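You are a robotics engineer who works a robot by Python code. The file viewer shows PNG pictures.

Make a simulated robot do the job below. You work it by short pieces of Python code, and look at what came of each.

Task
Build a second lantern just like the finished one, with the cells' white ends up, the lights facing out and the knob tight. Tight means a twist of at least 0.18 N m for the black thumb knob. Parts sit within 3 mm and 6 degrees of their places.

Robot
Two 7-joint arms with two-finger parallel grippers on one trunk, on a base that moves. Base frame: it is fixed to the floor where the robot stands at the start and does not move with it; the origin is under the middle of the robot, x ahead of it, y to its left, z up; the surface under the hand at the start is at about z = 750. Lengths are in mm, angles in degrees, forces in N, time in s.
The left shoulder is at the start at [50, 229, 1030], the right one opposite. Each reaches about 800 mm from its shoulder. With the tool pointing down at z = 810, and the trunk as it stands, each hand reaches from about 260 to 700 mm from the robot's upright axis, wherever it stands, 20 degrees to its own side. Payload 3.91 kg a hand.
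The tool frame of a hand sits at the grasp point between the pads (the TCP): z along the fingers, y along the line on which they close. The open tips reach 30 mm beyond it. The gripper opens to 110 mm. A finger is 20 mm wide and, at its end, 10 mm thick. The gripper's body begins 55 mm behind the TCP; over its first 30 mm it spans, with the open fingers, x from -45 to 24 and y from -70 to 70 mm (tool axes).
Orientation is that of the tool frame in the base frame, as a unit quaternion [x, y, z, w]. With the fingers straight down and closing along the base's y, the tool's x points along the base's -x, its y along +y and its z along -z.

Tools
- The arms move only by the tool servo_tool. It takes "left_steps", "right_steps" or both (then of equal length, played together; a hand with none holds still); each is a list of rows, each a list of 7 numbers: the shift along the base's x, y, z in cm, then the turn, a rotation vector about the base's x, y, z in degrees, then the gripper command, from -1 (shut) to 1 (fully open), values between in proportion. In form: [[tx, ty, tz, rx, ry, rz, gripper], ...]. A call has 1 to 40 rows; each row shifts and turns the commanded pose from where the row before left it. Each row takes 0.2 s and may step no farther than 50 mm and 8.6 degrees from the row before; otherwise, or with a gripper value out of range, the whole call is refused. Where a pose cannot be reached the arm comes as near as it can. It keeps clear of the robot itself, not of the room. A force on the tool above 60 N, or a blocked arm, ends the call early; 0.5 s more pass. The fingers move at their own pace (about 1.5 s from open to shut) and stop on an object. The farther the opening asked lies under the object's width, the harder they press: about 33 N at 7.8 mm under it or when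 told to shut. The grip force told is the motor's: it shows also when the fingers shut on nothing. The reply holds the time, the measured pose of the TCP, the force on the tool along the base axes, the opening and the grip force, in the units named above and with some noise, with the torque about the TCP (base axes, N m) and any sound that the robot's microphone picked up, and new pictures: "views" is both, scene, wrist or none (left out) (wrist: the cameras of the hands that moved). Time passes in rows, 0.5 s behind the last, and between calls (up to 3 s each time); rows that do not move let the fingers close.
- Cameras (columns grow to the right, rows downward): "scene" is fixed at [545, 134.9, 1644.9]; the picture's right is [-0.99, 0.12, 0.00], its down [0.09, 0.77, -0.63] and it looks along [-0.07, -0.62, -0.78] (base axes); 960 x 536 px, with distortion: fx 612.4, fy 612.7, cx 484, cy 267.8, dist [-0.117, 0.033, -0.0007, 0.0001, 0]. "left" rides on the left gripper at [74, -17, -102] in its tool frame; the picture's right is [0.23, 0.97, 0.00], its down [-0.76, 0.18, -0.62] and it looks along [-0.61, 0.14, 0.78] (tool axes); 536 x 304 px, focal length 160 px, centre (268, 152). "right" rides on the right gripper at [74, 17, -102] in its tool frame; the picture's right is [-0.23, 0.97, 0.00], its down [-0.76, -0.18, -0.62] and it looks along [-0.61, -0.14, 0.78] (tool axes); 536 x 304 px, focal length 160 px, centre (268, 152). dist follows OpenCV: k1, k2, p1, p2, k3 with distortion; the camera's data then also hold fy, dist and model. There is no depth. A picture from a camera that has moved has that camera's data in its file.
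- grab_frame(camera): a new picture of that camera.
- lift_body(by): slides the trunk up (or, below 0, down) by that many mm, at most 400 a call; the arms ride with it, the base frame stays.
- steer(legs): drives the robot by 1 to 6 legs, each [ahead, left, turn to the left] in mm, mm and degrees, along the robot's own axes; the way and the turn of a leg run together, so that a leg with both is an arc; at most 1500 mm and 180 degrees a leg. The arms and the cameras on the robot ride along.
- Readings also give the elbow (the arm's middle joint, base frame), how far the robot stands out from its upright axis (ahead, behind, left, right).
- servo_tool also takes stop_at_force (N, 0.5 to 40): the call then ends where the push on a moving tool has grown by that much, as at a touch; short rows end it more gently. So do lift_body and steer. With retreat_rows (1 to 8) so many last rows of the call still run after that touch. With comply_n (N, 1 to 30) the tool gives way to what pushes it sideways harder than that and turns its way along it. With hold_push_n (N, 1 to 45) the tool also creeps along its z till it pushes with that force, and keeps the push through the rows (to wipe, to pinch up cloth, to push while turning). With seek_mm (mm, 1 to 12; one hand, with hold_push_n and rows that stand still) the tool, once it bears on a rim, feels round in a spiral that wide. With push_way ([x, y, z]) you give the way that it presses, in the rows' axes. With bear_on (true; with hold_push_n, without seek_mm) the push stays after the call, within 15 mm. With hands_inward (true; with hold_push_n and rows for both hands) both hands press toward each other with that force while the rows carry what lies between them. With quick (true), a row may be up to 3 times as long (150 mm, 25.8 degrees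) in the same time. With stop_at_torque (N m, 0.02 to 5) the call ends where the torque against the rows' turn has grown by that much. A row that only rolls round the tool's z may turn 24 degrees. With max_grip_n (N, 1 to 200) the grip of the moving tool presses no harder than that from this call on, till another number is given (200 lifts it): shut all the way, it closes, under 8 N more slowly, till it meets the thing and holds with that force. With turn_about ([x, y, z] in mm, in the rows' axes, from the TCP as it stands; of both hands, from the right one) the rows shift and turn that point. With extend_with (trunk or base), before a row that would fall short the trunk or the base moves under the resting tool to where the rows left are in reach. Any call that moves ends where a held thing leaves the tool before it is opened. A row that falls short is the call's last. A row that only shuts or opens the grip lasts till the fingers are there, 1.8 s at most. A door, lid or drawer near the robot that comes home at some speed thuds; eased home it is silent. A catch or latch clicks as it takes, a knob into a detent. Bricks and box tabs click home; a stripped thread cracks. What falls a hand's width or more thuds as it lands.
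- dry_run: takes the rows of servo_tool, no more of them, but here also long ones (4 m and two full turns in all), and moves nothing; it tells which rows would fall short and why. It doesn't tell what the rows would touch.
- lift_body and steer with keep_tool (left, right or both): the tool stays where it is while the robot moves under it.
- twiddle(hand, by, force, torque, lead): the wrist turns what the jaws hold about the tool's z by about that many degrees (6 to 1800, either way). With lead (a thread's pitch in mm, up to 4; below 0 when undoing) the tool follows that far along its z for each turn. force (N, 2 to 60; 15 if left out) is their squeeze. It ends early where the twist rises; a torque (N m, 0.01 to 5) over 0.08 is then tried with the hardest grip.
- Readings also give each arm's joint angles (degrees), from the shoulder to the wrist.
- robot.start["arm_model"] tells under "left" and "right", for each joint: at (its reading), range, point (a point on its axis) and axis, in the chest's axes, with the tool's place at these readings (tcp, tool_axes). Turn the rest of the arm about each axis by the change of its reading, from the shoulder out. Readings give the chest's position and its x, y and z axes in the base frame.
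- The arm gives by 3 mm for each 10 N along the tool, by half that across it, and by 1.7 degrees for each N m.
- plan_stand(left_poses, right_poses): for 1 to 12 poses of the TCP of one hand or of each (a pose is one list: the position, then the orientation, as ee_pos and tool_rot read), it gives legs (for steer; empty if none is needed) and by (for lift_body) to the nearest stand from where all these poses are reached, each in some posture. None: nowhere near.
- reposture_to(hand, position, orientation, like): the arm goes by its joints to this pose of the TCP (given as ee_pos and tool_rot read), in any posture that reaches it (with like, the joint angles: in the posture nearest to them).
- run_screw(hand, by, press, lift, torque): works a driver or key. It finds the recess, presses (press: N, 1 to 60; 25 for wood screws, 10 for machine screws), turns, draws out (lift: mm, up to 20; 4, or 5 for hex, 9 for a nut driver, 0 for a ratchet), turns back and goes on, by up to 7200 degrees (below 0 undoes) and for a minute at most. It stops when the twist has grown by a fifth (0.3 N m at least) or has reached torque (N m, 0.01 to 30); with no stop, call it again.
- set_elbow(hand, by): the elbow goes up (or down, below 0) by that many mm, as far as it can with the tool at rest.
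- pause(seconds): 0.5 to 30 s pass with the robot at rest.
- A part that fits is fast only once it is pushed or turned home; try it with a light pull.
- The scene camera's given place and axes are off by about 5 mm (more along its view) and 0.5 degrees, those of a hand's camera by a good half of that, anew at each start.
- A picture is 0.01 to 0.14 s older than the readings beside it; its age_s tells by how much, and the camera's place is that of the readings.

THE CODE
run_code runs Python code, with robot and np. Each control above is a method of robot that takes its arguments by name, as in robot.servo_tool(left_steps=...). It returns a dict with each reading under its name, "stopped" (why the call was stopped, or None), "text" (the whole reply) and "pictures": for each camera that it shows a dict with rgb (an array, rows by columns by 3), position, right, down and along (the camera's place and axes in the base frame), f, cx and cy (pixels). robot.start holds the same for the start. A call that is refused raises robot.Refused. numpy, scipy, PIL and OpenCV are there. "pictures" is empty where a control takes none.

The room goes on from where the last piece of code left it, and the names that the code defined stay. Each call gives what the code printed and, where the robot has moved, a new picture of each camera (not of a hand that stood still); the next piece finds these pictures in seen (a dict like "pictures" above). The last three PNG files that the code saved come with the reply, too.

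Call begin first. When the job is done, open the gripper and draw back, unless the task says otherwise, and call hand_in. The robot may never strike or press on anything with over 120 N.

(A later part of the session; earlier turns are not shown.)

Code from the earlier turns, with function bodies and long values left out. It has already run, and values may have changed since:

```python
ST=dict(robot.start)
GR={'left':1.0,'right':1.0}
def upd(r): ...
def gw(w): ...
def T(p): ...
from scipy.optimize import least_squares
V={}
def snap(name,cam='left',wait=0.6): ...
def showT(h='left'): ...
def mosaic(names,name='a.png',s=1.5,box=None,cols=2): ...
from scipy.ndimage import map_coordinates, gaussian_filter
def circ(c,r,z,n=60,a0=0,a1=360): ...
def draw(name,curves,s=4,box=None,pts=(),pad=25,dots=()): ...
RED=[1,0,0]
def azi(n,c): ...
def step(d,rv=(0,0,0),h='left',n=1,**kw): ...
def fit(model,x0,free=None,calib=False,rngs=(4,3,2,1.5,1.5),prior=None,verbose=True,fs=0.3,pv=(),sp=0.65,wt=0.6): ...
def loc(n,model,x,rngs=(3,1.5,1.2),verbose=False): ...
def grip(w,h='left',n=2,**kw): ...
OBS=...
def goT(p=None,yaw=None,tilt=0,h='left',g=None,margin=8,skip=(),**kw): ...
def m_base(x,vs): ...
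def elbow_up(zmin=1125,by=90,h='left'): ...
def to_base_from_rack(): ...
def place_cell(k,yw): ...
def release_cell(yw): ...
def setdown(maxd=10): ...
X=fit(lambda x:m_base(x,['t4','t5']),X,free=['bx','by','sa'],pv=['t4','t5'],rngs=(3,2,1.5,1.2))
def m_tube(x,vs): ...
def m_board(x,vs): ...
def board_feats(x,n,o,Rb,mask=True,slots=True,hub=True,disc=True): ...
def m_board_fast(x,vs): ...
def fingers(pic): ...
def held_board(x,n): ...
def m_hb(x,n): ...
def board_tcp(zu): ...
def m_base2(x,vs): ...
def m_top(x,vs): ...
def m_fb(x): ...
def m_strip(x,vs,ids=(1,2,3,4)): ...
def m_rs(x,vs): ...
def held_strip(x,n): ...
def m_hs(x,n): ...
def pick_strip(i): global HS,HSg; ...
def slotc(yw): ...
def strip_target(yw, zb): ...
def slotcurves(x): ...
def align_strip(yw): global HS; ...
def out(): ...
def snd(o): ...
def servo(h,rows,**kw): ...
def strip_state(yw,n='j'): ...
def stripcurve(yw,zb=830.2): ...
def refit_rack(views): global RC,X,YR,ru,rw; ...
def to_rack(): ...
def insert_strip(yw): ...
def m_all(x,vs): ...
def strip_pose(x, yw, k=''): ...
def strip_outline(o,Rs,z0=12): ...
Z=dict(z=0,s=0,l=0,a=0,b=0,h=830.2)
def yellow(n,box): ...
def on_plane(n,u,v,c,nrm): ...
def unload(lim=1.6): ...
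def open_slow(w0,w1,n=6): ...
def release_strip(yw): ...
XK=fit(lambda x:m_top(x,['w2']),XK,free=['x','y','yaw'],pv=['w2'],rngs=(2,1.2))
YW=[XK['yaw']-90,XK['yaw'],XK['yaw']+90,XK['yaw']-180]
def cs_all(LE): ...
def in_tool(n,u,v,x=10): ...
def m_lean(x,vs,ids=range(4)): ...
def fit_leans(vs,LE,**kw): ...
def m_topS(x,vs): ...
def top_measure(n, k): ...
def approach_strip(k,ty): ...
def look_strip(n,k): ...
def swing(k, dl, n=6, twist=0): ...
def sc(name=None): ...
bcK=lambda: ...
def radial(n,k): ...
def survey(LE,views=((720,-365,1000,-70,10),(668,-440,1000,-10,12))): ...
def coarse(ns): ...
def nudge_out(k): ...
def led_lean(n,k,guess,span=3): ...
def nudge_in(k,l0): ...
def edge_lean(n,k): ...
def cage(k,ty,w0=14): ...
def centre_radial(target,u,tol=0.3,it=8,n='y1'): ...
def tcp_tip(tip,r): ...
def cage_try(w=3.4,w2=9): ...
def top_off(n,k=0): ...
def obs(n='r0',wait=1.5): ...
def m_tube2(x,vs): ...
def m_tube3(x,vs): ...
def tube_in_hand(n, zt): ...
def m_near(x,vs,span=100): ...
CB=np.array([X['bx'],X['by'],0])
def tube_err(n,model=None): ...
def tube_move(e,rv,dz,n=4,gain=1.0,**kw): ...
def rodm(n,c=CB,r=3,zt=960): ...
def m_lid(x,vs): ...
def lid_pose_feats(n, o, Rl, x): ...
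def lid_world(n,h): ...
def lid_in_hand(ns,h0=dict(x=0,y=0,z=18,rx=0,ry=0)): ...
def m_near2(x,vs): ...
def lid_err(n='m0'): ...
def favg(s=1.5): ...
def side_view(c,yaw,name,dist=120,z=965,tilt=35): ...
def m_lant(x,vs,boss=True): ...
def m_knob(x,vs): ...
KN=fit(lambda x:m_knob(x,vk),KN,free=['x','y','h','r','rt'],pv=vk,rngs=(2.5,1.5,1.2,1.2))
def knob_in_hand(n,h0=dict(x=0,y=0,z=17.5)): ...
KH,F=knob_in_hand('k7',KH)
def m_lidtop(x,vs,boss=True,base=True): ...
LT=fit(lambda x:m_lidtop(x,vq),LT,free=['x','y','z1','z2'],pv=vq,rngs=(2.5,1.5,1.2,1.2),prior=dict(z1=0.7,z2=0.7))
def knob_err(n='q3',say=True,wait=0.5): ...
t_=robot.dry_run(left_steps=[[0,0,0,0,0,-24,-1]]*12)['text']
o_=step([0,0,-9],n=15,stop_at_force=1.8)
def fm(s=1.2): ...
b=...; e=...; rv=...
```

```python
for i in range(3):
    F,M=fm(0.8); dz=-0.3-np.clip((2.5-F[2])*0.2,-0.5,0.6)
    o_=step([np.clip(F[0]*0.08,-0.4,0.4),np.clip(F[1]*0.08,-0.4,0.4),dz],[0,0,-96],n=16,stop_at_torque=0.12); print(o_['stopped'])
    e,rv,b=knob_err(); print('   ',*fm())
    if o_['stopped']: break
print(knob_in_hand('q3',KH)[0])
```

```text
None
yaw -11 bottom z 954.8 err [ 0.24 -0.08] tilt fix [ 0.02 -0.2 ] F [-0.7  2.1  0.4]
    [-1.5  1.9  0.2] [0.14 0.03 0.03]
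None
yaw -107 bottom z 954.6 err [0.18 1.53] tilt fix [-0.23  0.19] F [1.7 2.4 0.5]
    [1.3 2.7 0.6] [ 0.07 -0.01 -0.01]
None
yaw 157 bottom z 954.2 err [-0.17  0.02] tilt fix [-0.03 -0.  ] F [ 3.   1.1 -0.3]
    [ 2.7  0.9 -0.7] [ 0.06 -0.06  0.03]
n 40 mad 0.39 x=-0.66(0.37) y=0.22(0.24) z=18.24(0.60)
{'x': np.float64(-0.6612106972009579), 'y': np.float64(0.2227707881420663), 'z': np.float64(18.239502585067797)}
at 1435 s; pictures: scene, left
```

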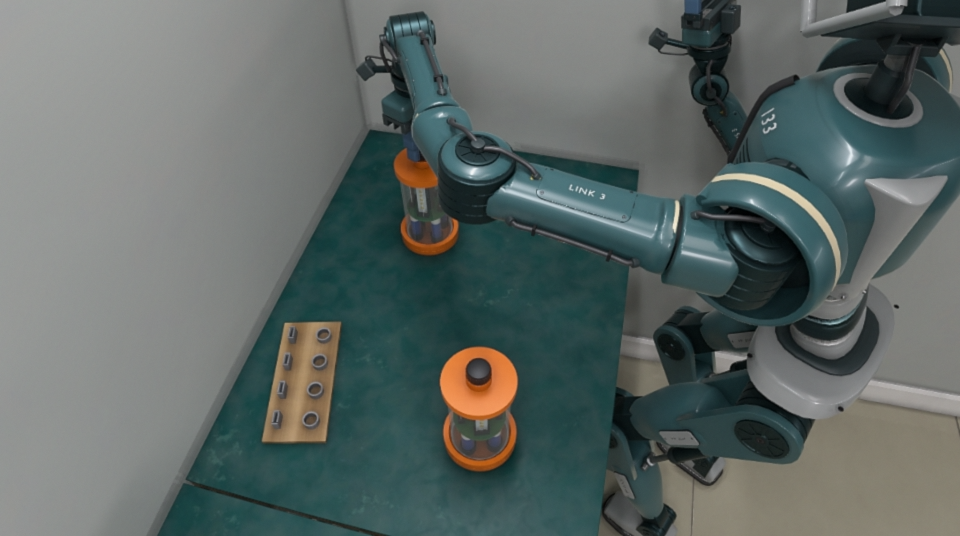

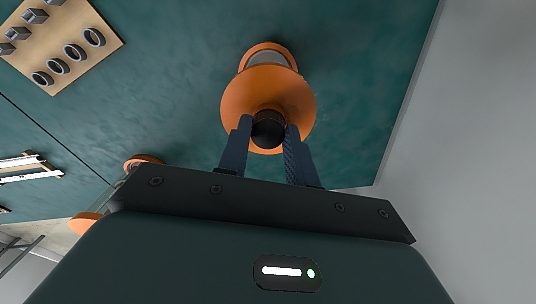

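```python
def relax(n=3,lim=1.2):
    for i in range(n):
        F,M=fm(0.8)
        if np.hypot(F[0],F[1])<lim: break
        step([np.clip(F[0]*0.15,-0.6,0.6),np.clip(F[1]*0.15,-0.6,0.6),0],n=1)
    return F
def release():
    F=relax(); servo('left',[[0,0,0,0,0,0,-1]]*3,max_grip_n=1.5); GR['left']=gw(42); servo('left',[[0,0,0,0,0,0,GR['left']]]*8); return F
print(release())
step([0,0,0],[0,0,288],n=18); e,rv,b=knob_err()
snap('S2','scene')
def kfeat(n,kz):
    a=azi(n,CB); return a
mosaic([draw('S2',[strip_outline(*strip_pose(Z,YW[k])) for k in range(4)],8,(385,135,475,260)),draw('q3',[],8,(215,45,325,170))],out(),cols=2)
```

```text
[0.5 0.6 0.2]
yaw 85 bottom z 954.1 err [-0.82 -0.3 ] tilt fix [-0.13 -0.27] F [-0.4 -0.3 -0.4]
at 1446 s; pictures: scene, left, v077.png
```

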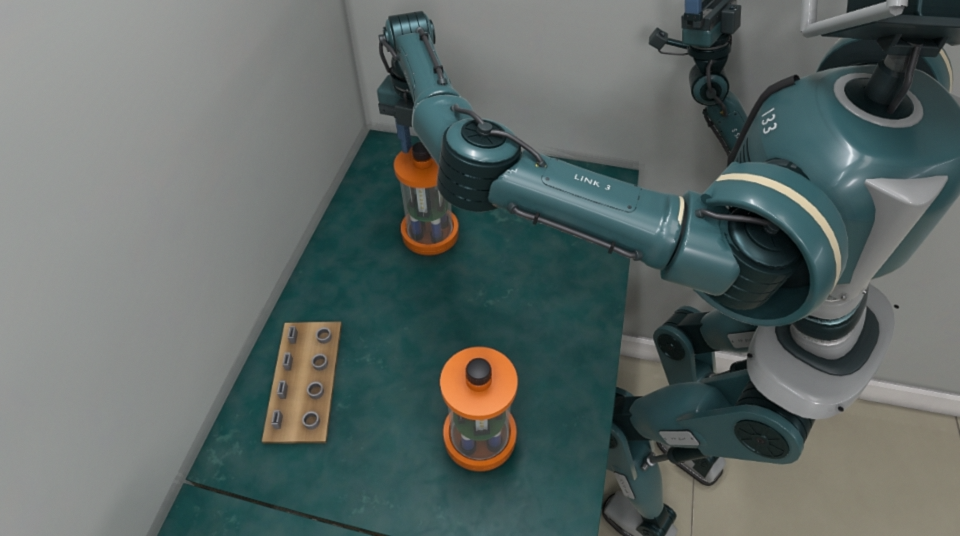

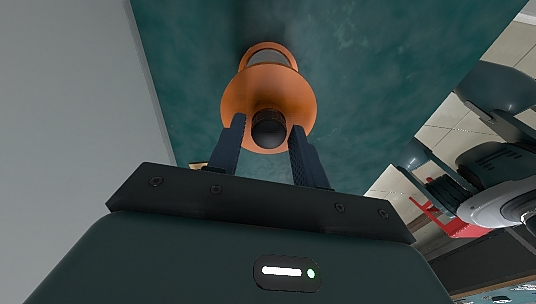

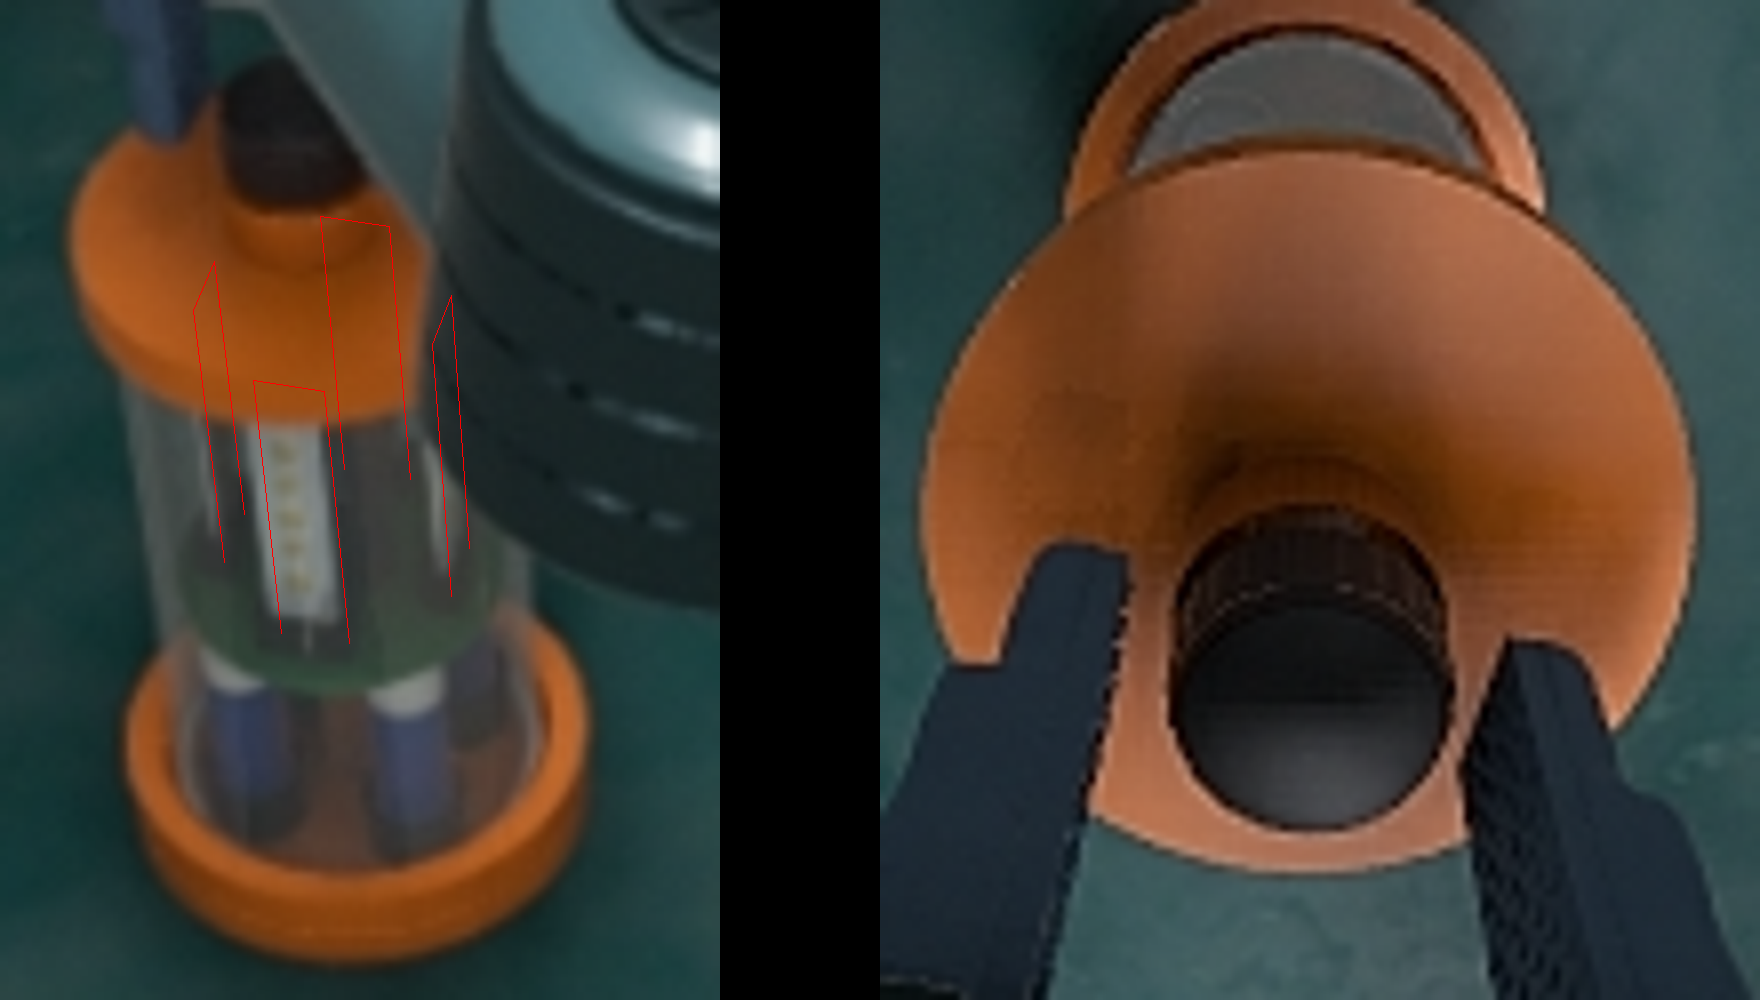

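```python
def knob_z(n,z0):
    a=azi(n,CB)
    def m(k):
        c=(k['x'],k['y'])
        return [([n],circ(c,KN['rt'],k['z']+KN['h'],16,a+130,a+230),circ(c,KN['rt']+2,k['z']+KN['h'],16,a+130,a+230),RED,1,10,False),
                ([n],circ(c,15.6,k['z'],24,a-70,a+70),circ(c,18,k['z'],24,a-70,a+70),RED,1,6,False)]
    k=fit(m,dict(x=CB[0],y=CB[1],z=z0),free=['z'],rngs=(2,1.2,1.2),verbose=False); return k['z']
KZ=[knob_z('q3',954)]; print(KZ)
def centre(zk,tol=0.45):
    e,rv,b=knob_err(say=False)
    for i in range(7):
        if np.linalg.norm(e)<tol and -0.6<b[2]-zk<1.4: break
        dz=zk+0.4-b[2]; dz=dz if abs(dz)>1.1 else (1.1 if dz>0 else -1.1)
        step([e[0]*0.8,e[1]*0.8,dz],rv*(np.linalg.norm(rv)>0.4),n=2); e,rv,b=knob_err(say=False)
    print('  centred',np.round(e,2),'z %.1f'%b[2],'tilt',np.round(rv[:2],2),'in',i); return e
def stroke(g=6,tq=0.09,parts=3,ang=96):
    centre(KZ[-1]); GR['left']=gw(36); servo('left',[[0,0,0,0,0,0,GR['left']]]*2,max_grip_n=g); GR['left']=-1.0; servo('left',[[0,0,0,0,0,0,-1]]*8,max_grip_n=g)
    done=0
    for i in range(parts):
        F,M=fm(0.8); dz=-0.3-np.clip((1.0-F[2])*0.15,-0.5,0.5); print('  ',F,M,ST['left_grip_width'],end=' ')
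        o_=step([np.clip(F[0]*0.1,-0.4,0.4),np.clip(F[1]*0.1,-0.4,0.4),dz],[0,0,-ang],n=16,stop_at_torque=tq); print(o_['stopped'])
        if o_['stopped']: return o_['stopped']
    print('  ',*fm(0.8)); release(); step([0,0,0],[0,0,ang*parts],n=18); e,rv,b=knob_err(say=False); KZ.append(knob_z('q3',KZ[-1]-0.9)); print('knob bottom',np.round(KZ,2))
for s in range(2):
    if stroke(): break
```

```text
[np.float64(953.4082537297076)]
  centred [ 0.1 -0.2] z 953.1 tilt [-0.13 -0.24] in 1
   [ 0.4 -0.1 -0.3] [-0.01 -0.01  0.  ] 31.6 None
   [0.1 0.  0.2] [ 0.04  0.01 -0.03] 31.6 None
   [-0.6  0.8  0.2] [-0.03 -0.   -0.03] 31.5 None
   [ 2.   0.7 -0.1] [ 0.04 -0.03  0.02]
knob bottom [953.41 952.82]
  centred [0.34 0.04] z 952.4 tilt [-0.03 -0.08] in 2
   [ 0.  -0.1 -0. ] [ 0.03 -0.01 -0.01] 30.9 None
   [-1.8  1.9 -0. ] [ 0.04  0.04 -0.02] 30.9 None
   [0.9 1.3 0.3] [ 0.02 -0.07 -0.02] 30.9 None
   [-1.  -0.   0.1] [ 0.05  0.01 -0.02]
knob bottom [953.41 952.82 952.14]
at 1506 s; pictures: scene
```

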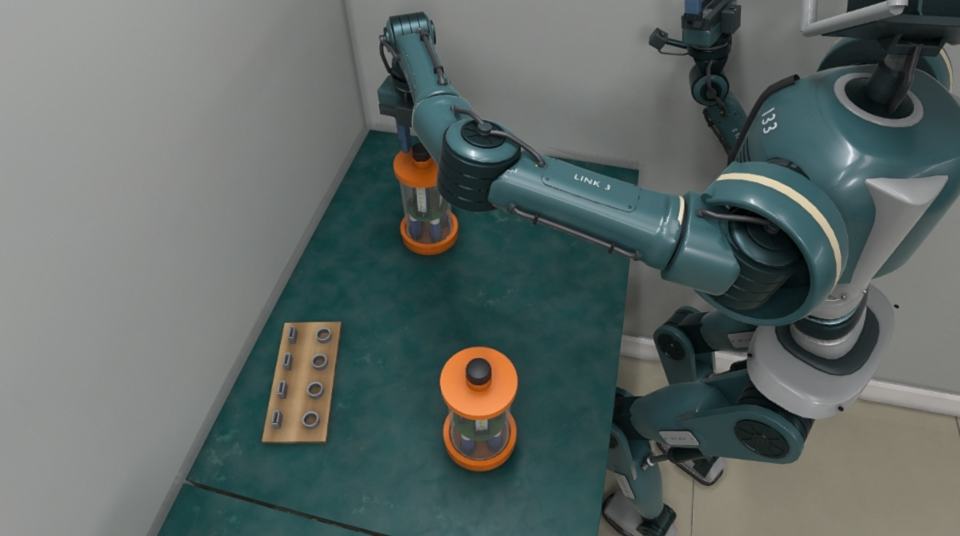

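```python
for s in range(4):
    res=stroke()
    if res: break
print(res, ST['left_moment'])
```

```text
centred [0.22 0.14] z 953.2 tilt [ 0.02 -0.15] in 3
   [ 0.8 -0.2  0.4] [-0.02  0.02 -0.01] 30.9 None
   [-0.9  2.3 -0.1] [ 0.02  0.05 -0.01] 30.9 None
   [1.5 3.1 1.2] [ 0.09  0.02 -0.03] 30.8 None
   [ 1.4  2.7 -0. ] [ 0.08 -0.05  0.02]
knob bottom [953.41 952.82 952.14 951.39]
  centred [ 0.26 -0.4 ] z 952.0 tilt [-0.16  0.15] in 6
   [ 2.8 -0.1  0.1] [ 0.   -0.01 -0.04] 31.7 None
   [0.2 2.4 0.5] [-0.02 -0.01  0.06] 31.7 None
   [2.5 1.  0.4] [ 0.07  0.02 -0.02] 31.7 stopped in row 13 (left hand): the torque grew by the amount asked; the commanded pose is now the measured one
stopped in row 13 (left hand): the torque grew by the amount asked; the commanded pose is now the measured one [0.0, 0.01, -0.14]
at 1561 s; pictures: scene, left
```

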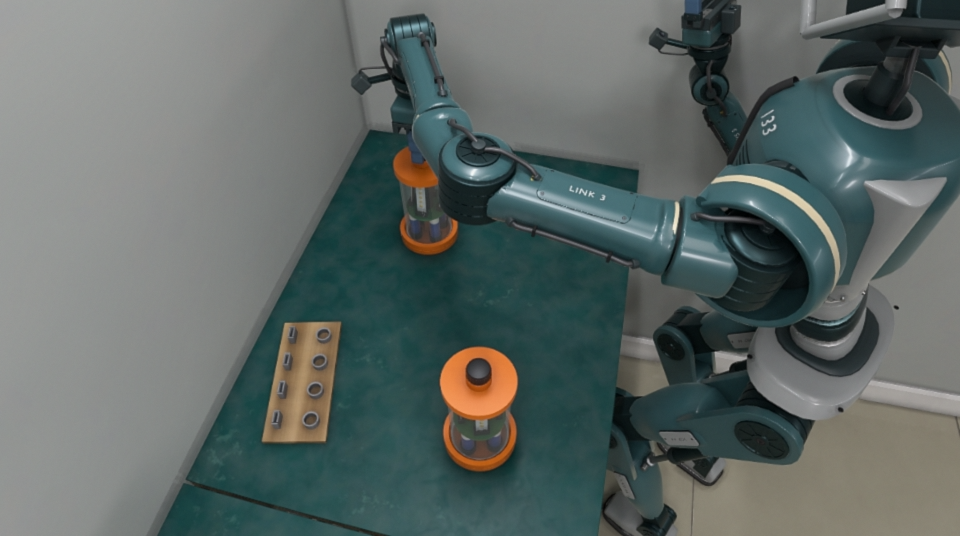

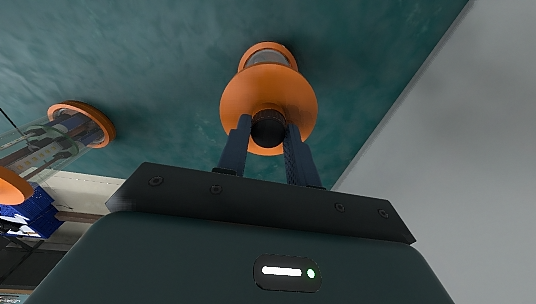

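```python
for i in range(3): print(fm(1.0))
e,rv,b=knob_err(); print(knob_z('q3',950.7)); showT()
snap('S3','scene')
mosaic([draw(n,[strip_outline(*strip_pose(Z,YW[k])) for k in range(4)]+[circ(CB,55,773.5,40)],7,(385,135,475,260)) for n in ('S2','S3')]+[draw('q3',[f[1] for f in m_lidtop(LT,['q3'])],7,(215,35,325,160))],out(),cols=3)
```

```text
(array([-0.2,  0.6,  0. ]), array([-0.06,  0.01, -0.08]))
(array([-0.4,  0.4, -0. ]), array([ 0.03,  0.02, -0.05]))
(array([-0. ,  0.2, -0. ]), array([-0.  ,  0.01, -0.06]))
yaw 179 bottom z 951.0 err [ 1.3  -0.04] tilt fix [0.06 0.18] F [-0.2 -0.1 -0.4]
950.1616634908834
left T [ 746.85 -449.84  983.6 ] yaw 179.3 tilt -0.1 roll 0.1 F [-0.19 -0.07 -0.4 ] M [ 0.01  0.03 -0.05] w 31.7 gf 6.0 el [ 588. -192. 1166.] q [  94.   27.  -92.   60.   93.  -92. -118.]
at 1566 s; pictures: scene
```

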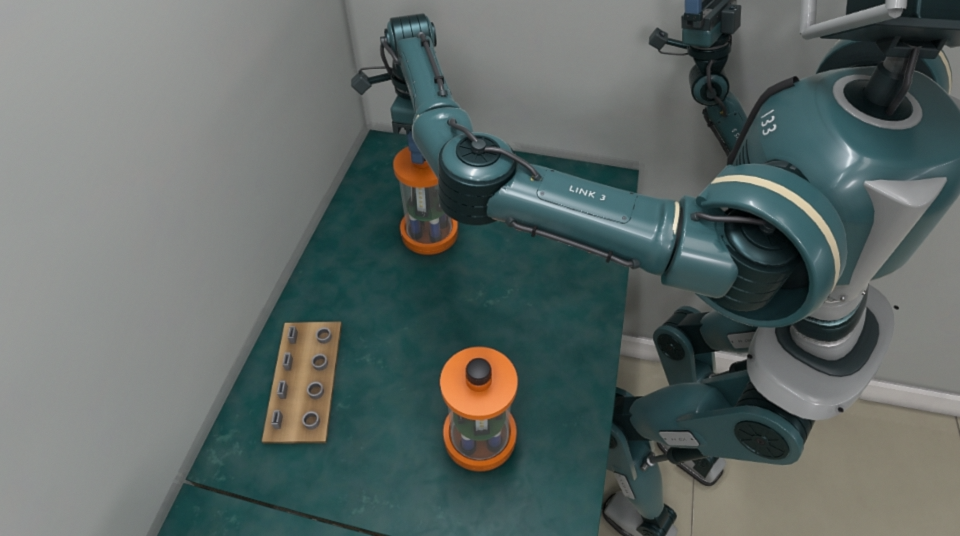

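View /workdir/runs/start0/v078.png

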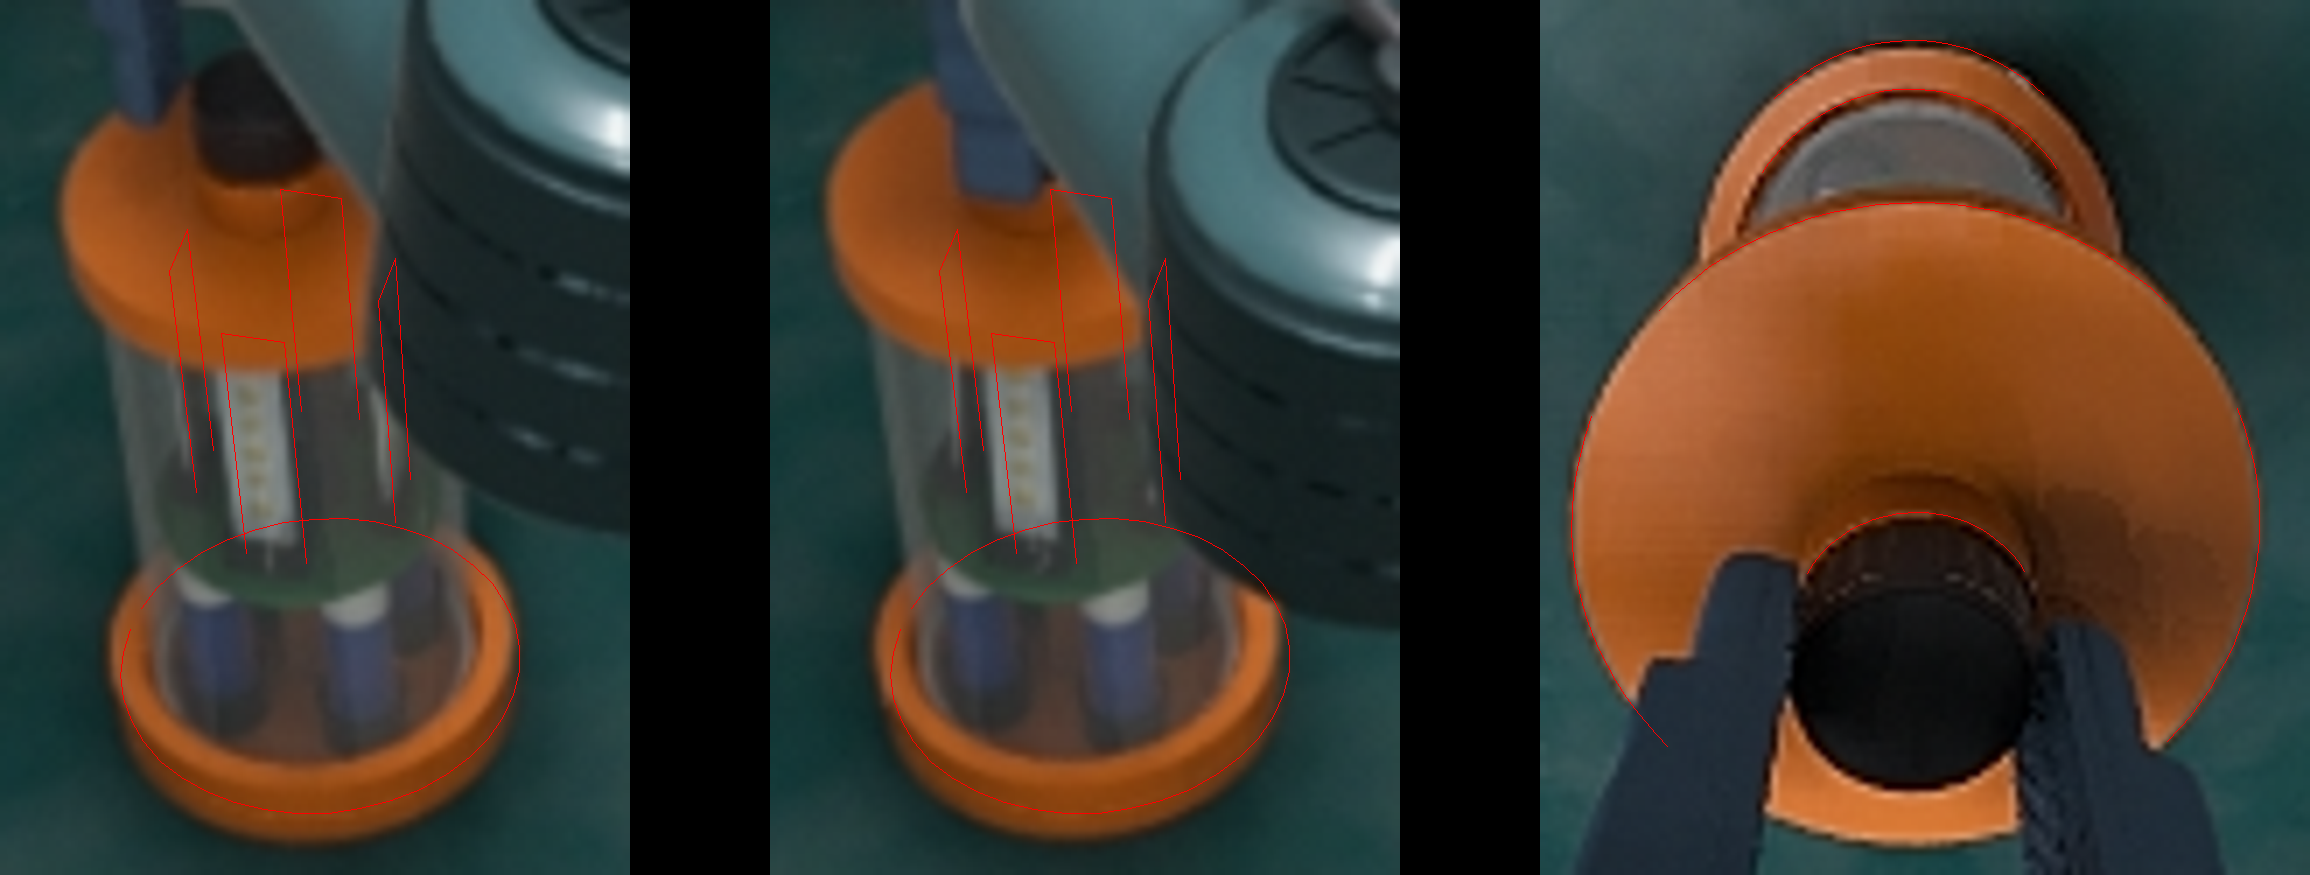

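```python
def mz(n=6):
    v=[]; F=[]
    for i in range(n):
        upd(robot.pause(seconds=0.5)); v.append(ST['left_moment'][2]); F.append(T(ST['left_mean force']))
    return np.array(v),np.mean(F,0)
servo('left',[[0,0,0,0,0,0,-1]]*5,max_grip_n=14); servo('left',[[0,0,0,0,0,0,-1]]*6,max_grip_n=200); showT()
for i in range(5):
    F,M=fm(0.8); print(F,M)
    if F[2]>17: break
    step([np.clip(F[0]*0.1,-0.4,0.4),np.clip(F[1]*0.1,-0.4,0.4),-min(2.5,max(1,(20-F[2])*0.3))],n=5)
e,rv,b=knob_err(); snap('S4','scene'); print(mz())
for i in range(3):
    step([0,0,0],[0,0,-2],n=4); m0=ST['left_moment'][2]; v,F=mz(4); print('turn',-2*(i+1),'Mz',m0,v,np.round(F,1)); 
    if abs(np.mean(v))>0.22: break
showT()
```

```text
left T [ 746.85 -449.84  983.6 ] yaw 179.3 tilt -0.1 roll 0.1 F [-0.11  0.92  0.6 ] M [0.03 0.01 0.02] w 30.8 gf 31.8 el [ 588. -192. 1166.] q [  94.   27.  -92.   60.   93.  -92. -118.] 
[-0.3  0.1 -0.4] [ 0.06 -0.01 -0.01]
[0.4 1.  5.8] [0.08 0.01 0.  ]
[0.1 1.4 8.9] [ 0.09  0.05 -0.02]
[-1.3  1.3 11.8] [0.11 0.06 0.02]
[ 0.5  2.  16.7] [ 0.17  0.05 -0.02]
yaw 179 bottom z 951.0 err [ 1.17 -0.02] tilt fix [0.19 0.37] F [-2.   1.6 16.1]
(array([ 0.  , -0.01,  0.  ,  0.  ,  0.  ,  0.  ]), array([-1.87,  2.14, 16.56]))
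turn -2 Mz 0.09 [0.1  0.09 0.06 0.05] [-0.1  2.5 18.2]
turn -4 Mz 0.15 [0.05 0.05 0.06 0.06] [-0.1  2.1 16.6]
turn -6 Mz 0.15 [0.13 0.1  0.07 0.05] [-0.3  2.4 16.6]
left T [ 746.77 -449.01  982.3 ] yaw 173.6 tilt -0.5 roll 0.1 F [-0.05  3.16 16.7 ] M [ 0.03 -0.01  0.05] w 30.7 gf 31.4 el [ 589. -198. 1161.] q [  94.   27.  -91.   60.   92.  -92. -124.]
at 1591 s; pictures: scene, left
```

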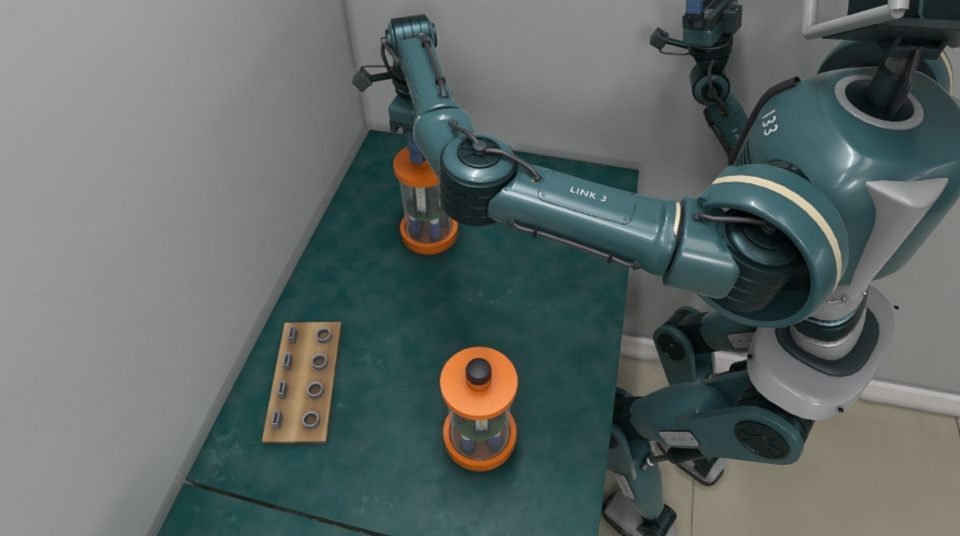

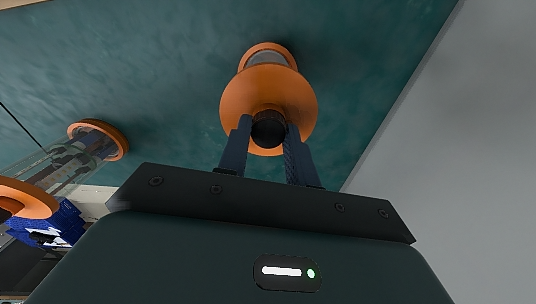

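```python
import cv2
def shift(a,b,box):
    x0,y0,x1,y1=box; A=V[a]['rgb'].astype(np.float32); Bm=V[b]['rgb'].astype(np.float32); best=None
    yy,xx=np.mgrid[y0:y1,x0:x1].astype(float)
    def res(d): 
        r=np.concatenate([(map_coordinates(Bm[...,c],[yy+d[1],xx+d[0]],order=3)*d[2]-A[y0:y1,x0:x1,c]).ravel() for c in range(3)]); return r
    A=cv2.GaussianBlur(A,(0,0),0.7); Bm=cv2.GaussianBlur(Bm,(0,0),0.7)
    Bm=Bm[:300,:520].copy()
    s=least_squares(res,[0,0,1],diff_step=None,x_scale=[1,1,0.1]); return s.x[:2]
def lant_turn(a,b):
    ring=shift(a,b,(402,238,456,256)); cell=shift(a,b,(428,218,442,238)); strip=shift(a,b,(414,192,430,214))
    mm=1/0.56
    print(a,b,'ring',np.round(ring,2),'cell',np.round(cell-ring,2),'strip',np.round(strip-ring,2),'turn deg %.1f / %.1f'%(np.degrees((cell-ring)[0]*mm/21),np.degrees((strip-ring)[0]*mm/28)))
snap('S5','scene',wait=0)
lant_turn('S2','S3'); lant_turn('S3','S4'); lant_turn('S4','S5')
```

```text
S2 S3 ring [0. 0.] cell [0. 0.] strip [0. 0.] turn deg 0.0 / 0.0
S3 S4 ring [0. 0.] cell [0. 0.] strip [0. 0.] turn deg 0.0 / 0.0
S4 S5 ring [-0.01 -0.07] cell [0.01 0.07] strip [0.01 0.06] turn deg 0.0 / 0.0
at 1591 s; pictures: none, as the robot has not moved
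```

```python
from scipy.ndimage import spline_filter
def shift(a,b,box):
    x0,y0,x1,y1=box; A=cv2.GaussianBlur(V[a]['rgb'].astype(np.float64),(0,0),0.7); Bm=cv2.GaussianBlur(V[b]['rgb'].astype(np.float64),(0,0),0.7)
    Bs=[spline_filter(Bm[:300,:520,c],3) for c in range(3)]; yy,xx=np.mgrid[y0:y1,x0:x1].astype(float)
    def res(d): return np.concatenate([(map_coordinates(Bs[c],[yy+d[1]-1,xx+d[0]-1],order=3,prefilter=False)*d[2]-A[y0:y1,x0:x1,c]).ravel() for c in range(3)])
    s=least_squares(res,[1,1,1],diff_step=1e-3); return s.x[:2]-1
lant_turn('S2','S3'); lant_turn('S3','S4'); lant_turn('S4','S5')
```

```text
S2 S3 ring [-0.65 -0.56] cell [-0.7   0.21] strip [-0.07 -0.18] turn deg -3.4 / -0.3
S3 S4 ring [ 0.04 -0.03] cell [-0.02  0.02] strip [-0.03  0.03] turn deg -0.1 / -0.1
S4 S5 ring [-0.01 -0.05] cell [-0.01  0.04] strip [ 0.01 -0.02] turn deg -0.0 / 0.0
at 1591 s; pictures: none, as the robot has not moved
```

```python
log=[]
for i in range(10):
    F=T(ST['left_ft_force']); 
    o_=step([0,0,-0.3 if F[2]<18 else 0],[0,0,-3],n=3); m0=ST['left_moment'][2]; F=T(ST['left_ft_force']); v,Fm=mz(2)
    snap('S6','scene',wait=0); print('turn',-6-3*(i+1),'Mz',m0,v,np.round(Fm,1),ST['left_grip_width'],o_['stopped'],end=' | '); lant_turn('S4','S6'); log.append(m0)
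    if len(log)>1 and min(log[-2:])>=0.25: break
showT(); e,rv,b=knob_err()
```

```text
turn -9 Mz 0.13 [0.13 0.06] [-2.9  4.2 17.7] 30.8 None | S4 S6 ring [-0.01 -0.07] cell [-0.03  0.02] strip [-0.02 -0.03] turn deg -0.2 / -0.1
turn -12 Mz 0.16 [0.1  0.04] [-1.4  3.5 17.1] 30.8 None | S4 S6 ring [-0.01 -0.08] cell [-0.05  0.02] strip [-0.01  0.  ] turn deg -0.2 / -0.0
turn -15 Mz 0.15 [0.12 0.08] [-1.1  3.5 17.2] 30.2 None | S4 S6 ring [-0.   -0.09] cell [-0.06  0.03] strip [-0.02  0.04] turn deg -0.3 / -0.1
turn -18 Mz 0.15 [0.07 0.09] [-0.   2.3 17.1] 30.2 None | S4 S6 ring [-0.06 -0.11] cell [0.01 0.05] strip [0.03 0.04] turn deg 0.1 / 0.1
turn -21 Mz 0.19 [0.13 0.12] [-1.2  4.5 18.5] 30.2 None | S4 S6 ring [-0.   -0.12] cell [-0.05  0.04] strip [-0.03  0.04] turn deg -0.2 / -0.1
turn -24 Mz 0.16 [0.11 0.13] [-0.6  4.1 17.2] 30.1 None | S4 S6 ring [ 0.01 -0.14] cell [-0.11  0.05] strip [-0.04  0.01] turn deg -0.5 / -0.2
turn -27 Mz 0.19 [0.13 0.11] [-0.7  4.  17. ] 30.1 None | S4 S6 ring [ 0.   -0.15] cell [-0.12  0.04] strip [-0.06  0.01] turn deg -0.6 / -0.2
turn -30 Mz 0.15 [0.08 0.09] [-0.2  2.2 15.4] 30.1 None | S4 S6 ring [-0.   -0.14] cell [-0.12  0.04] strip [-0.05 -0.  ] turn deg -0.6 / -0.2
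turn -33 Mz 0.26 [0.19 0.13] [ 2.5  0.8 17.1] 30.3 None | S4 S6 ring [-0.07 -0.17] cell [-0.07  0.08] strip [0.02 0.  ] turn deg -0.4 / 0.1
turn -36 Mz 0.29 [0.17 0.13] [ 1.4  2.9 18.8] 30.3 None | S4 S6 ring [-0.02 -0.17] cell [-0.1   0.06] strip [-0.04  0.01] turn deg -0.5 / -0.1
left T [ 747.57 -449.16  979.7 ] yaw 143.8 tilt -0.7 roll -0.1 F [ 1.55  2.24 19.8 ] M [ 0.04 -0.07  0.13] w 30.3 gf 29.5 el [ 591. -192. 1158.] q [  93.   27.  -91.   60.   92.  -91. -154.] 
yaw 144 bottom z 947.9 err [ 0.65 -0.61] tilt fix [0.26 0.7 ] F [ 1.1  2.3 18.6]
at 1610 s; pictures: scene, left
```

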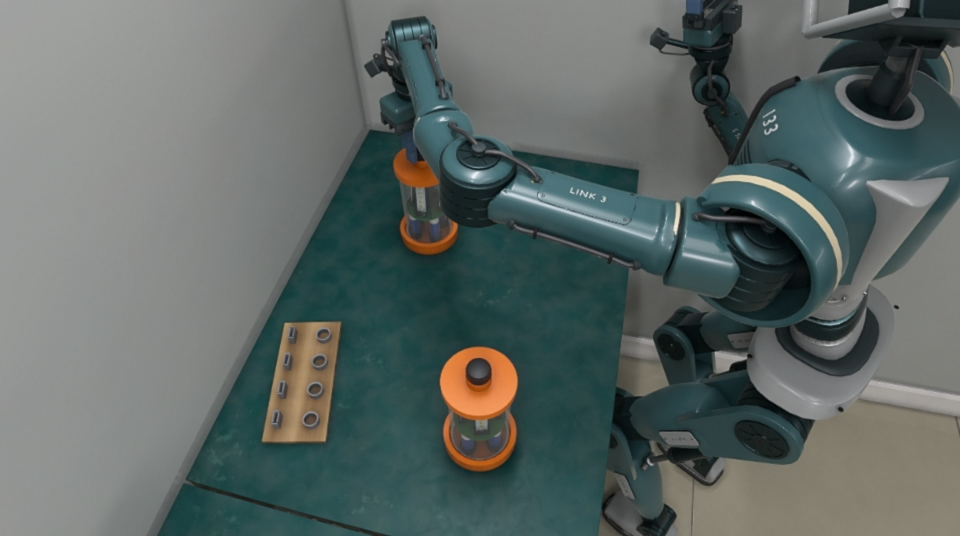

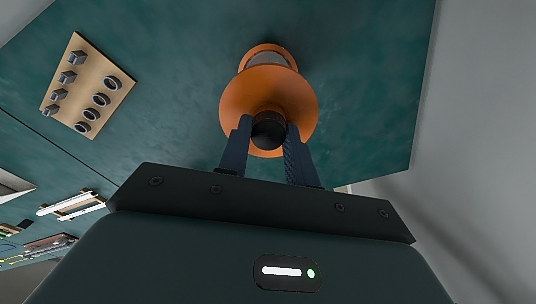

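```python
for i in range(6):
    F,M=fm(0.8); print(F,M)
    if F[2]<2: break
    step([np.clip(F[0]*0.08,-0.4,0.4),np.clip(F[1]*0.08,-0.4,0.4),min(2.5,max(1,F[2]*0.22))],n=5)
servo('left',[[0,0,0,0,0,0,-1]]*3,max_grip_n=8)
print(release()); step([0,0,40],n=5); step([0,0,0],[0,0,170],n=12); grip(100,n=3,max_grip_n=200)
OBS['boss']=(X['bx'],X['by'],17,968)
goT([690,-400,1030],-45,10,g=gw(100))
side_view(CB,-45,'n0',dist=90,z=985,tilt=22)
side_view(CB,-65,'n1',dist=110,z=915,tilt=35)
side_view(CB,-20,'n2',dist=110,z=915,tilt=35)
mosaic([draw(n,[],4,(188,0,338,200)) for n in ('n0','n1','n2')],out(),cols=3)
```

```text
[ 1.6  3.  18.6] [ 0.07 -0.04  0.08]
[ 1.3  2.1 15.4] [-0.04 -0.08  0.08]
[-1.   1.4 10.6] [ 0.07 -0.08  0.08]
[-0.6  0.6  6. ] [-0.   -0.09  0.05]
[1.8 0.2 4.1] [ 0.1  -0.11  0.01]
[ 2.5 -2.   2.7] [ 0.06 -0.13  0.03]
[0.5 0.4 0.2]
left T [ 747.69 -448.91 1021.1 ] yaw -46.6 tilt -0.1 roll 0.2 F [-0.    0.32 -0.1 ] M [0.03 0.01 0.06] w 100.1 gf 0.1 el [ 586. -199. 1186.] q [ 98.  26. -93.  58.  96. -95.  14.] 
left T [ 687.48 -399.21 1029.9 ] yaw -44.9 tilt 10.3 roll 0.1 F [0.47 0.17 0.6 ] M [0.02 0.01 0.03] w 100.1 gf 0.2 el [ 579.  -89. 1186.] q [101.  46. -92.  94.  92. -87.  32.] 
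left T [ 683.41 -384.85  985.2 ] yaw -44.8 tilt 21.6 roll -0.5 F [-0.72 -0.36  0.4 ] M [ 0.03  0.01 -0.01] w 100.1 gf 0.1 el [ 570.  -41. 1160.] q [ 96.  56. -93. 107.  80. -73.  38.] 
left T [ 698.81 -347.46  913.2 ] yaw -65.1 tilt 35.4 roll 0.4 F [-0.4   1.13  0.4 ] M [-0.02 -0.01  0.02] w 100.1 gf 0.1 el [ 532.   24. 1126.] q [ 84.  69. -96. 109.  80. -44.   7.] 
left T [ 642.2  -414.54  916.9 ] yaw -19.8 tilt 34.9 roll 0.0 F [-0.08  1.14  0.2 ] M [-0.03 -0.02  0.  ] w 100.1 gf 0.0 el [ 581.  -81. 1109.] q [ 82.  48. -95. 119.  45. -80.  87.]
at 1640 s; pictures: scene, left, v079.png
```

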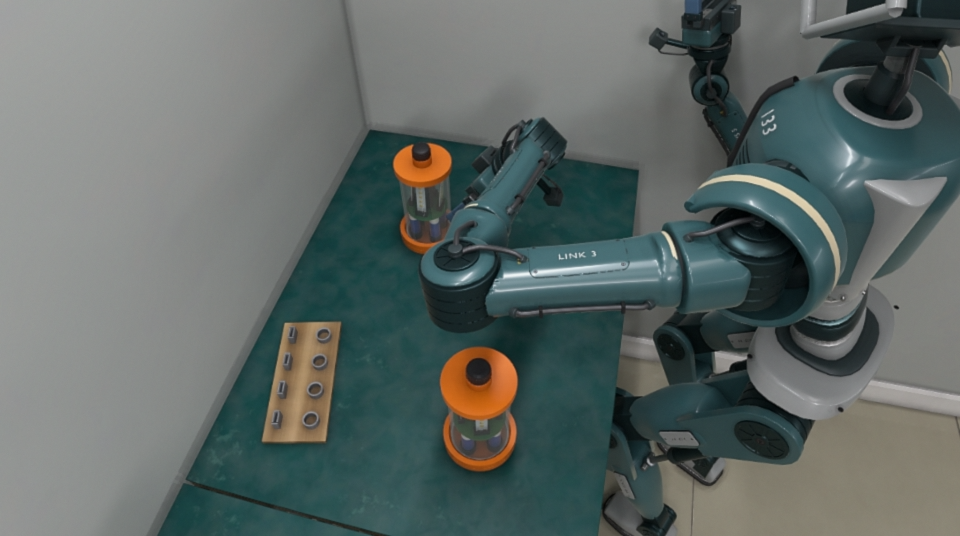

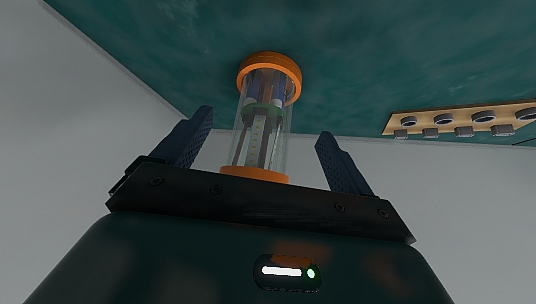

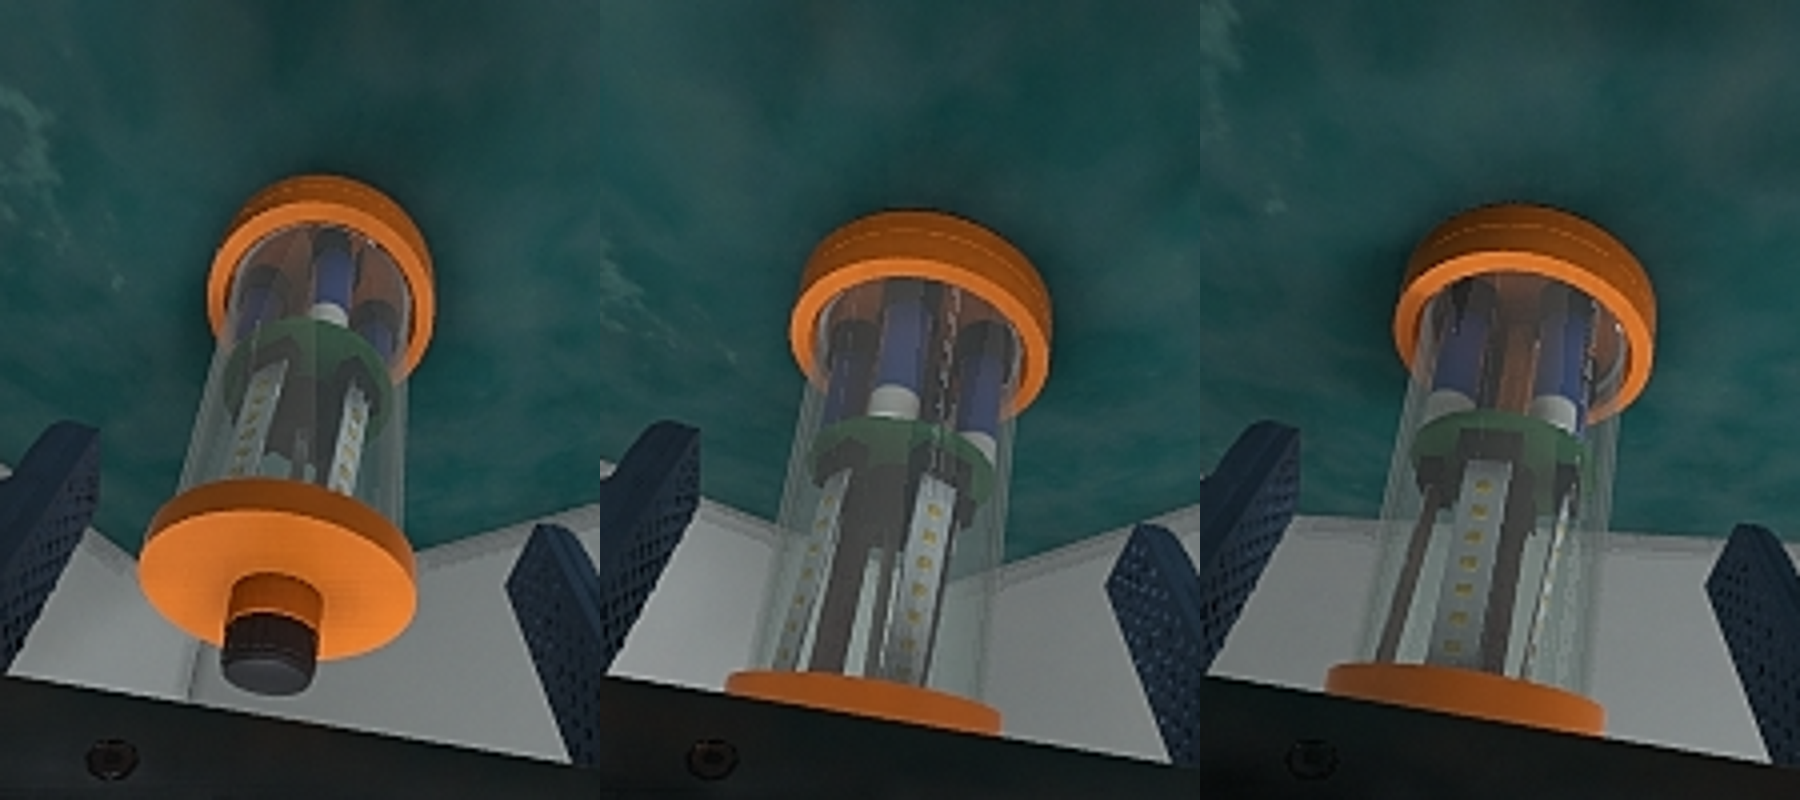

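```python
elbow_up(1150,50)
vn=['n0','n1','n2']
LN=dict(bx=746.5,by=-450,bz=773.5,z0=751.9,ex=0,ey=0,lz=921.8,h1=12.8,r=49.8)
LN=fit(lambda x:m_lant(x,vn),LN,free=['bx','by','lz','ex','ey'],pv=vn,rngs=(3,2,1.5,1.2,1.2))
X0=dict(X); XK0=dict(XK); YW0=list(YW)
def set_lantern(bx,by,dyaw):
    global CB,YW
    X['bx'],X['by']=bx,by; XK['x'],XK['y']=bx,by; XK['yaw']=XK0['yaw']+dyaw; YW=[y+dyaw for y in YW0]; CB=np.array([bx,by,0])
set_lantern(LN['bx'],LN['by'],-3)
mosaic([draw(n,[strip_outline(*strip_pose(Z,YW[k])) for k in range(4)],8,pad=14) for n in vn],out(),cols=3)
```

```text
elbow [ 581.  -81. 1109.] -> [ 581.  -93. 1168.]
n 369 mad 0.11 bx=748.55(0.43) by=-452.17(0.41) lz=921.70(0.33) ex=-0.31(0.36) ey=0.08(0.32)
dp {'n0': [-0.2, -0.4, 0.0], 'n1': [0.5, 0.8, -1.1], 'n2': [-0.3, -0.4, 0.3]}
at 1641 s; pictures: scene, v080.png
```

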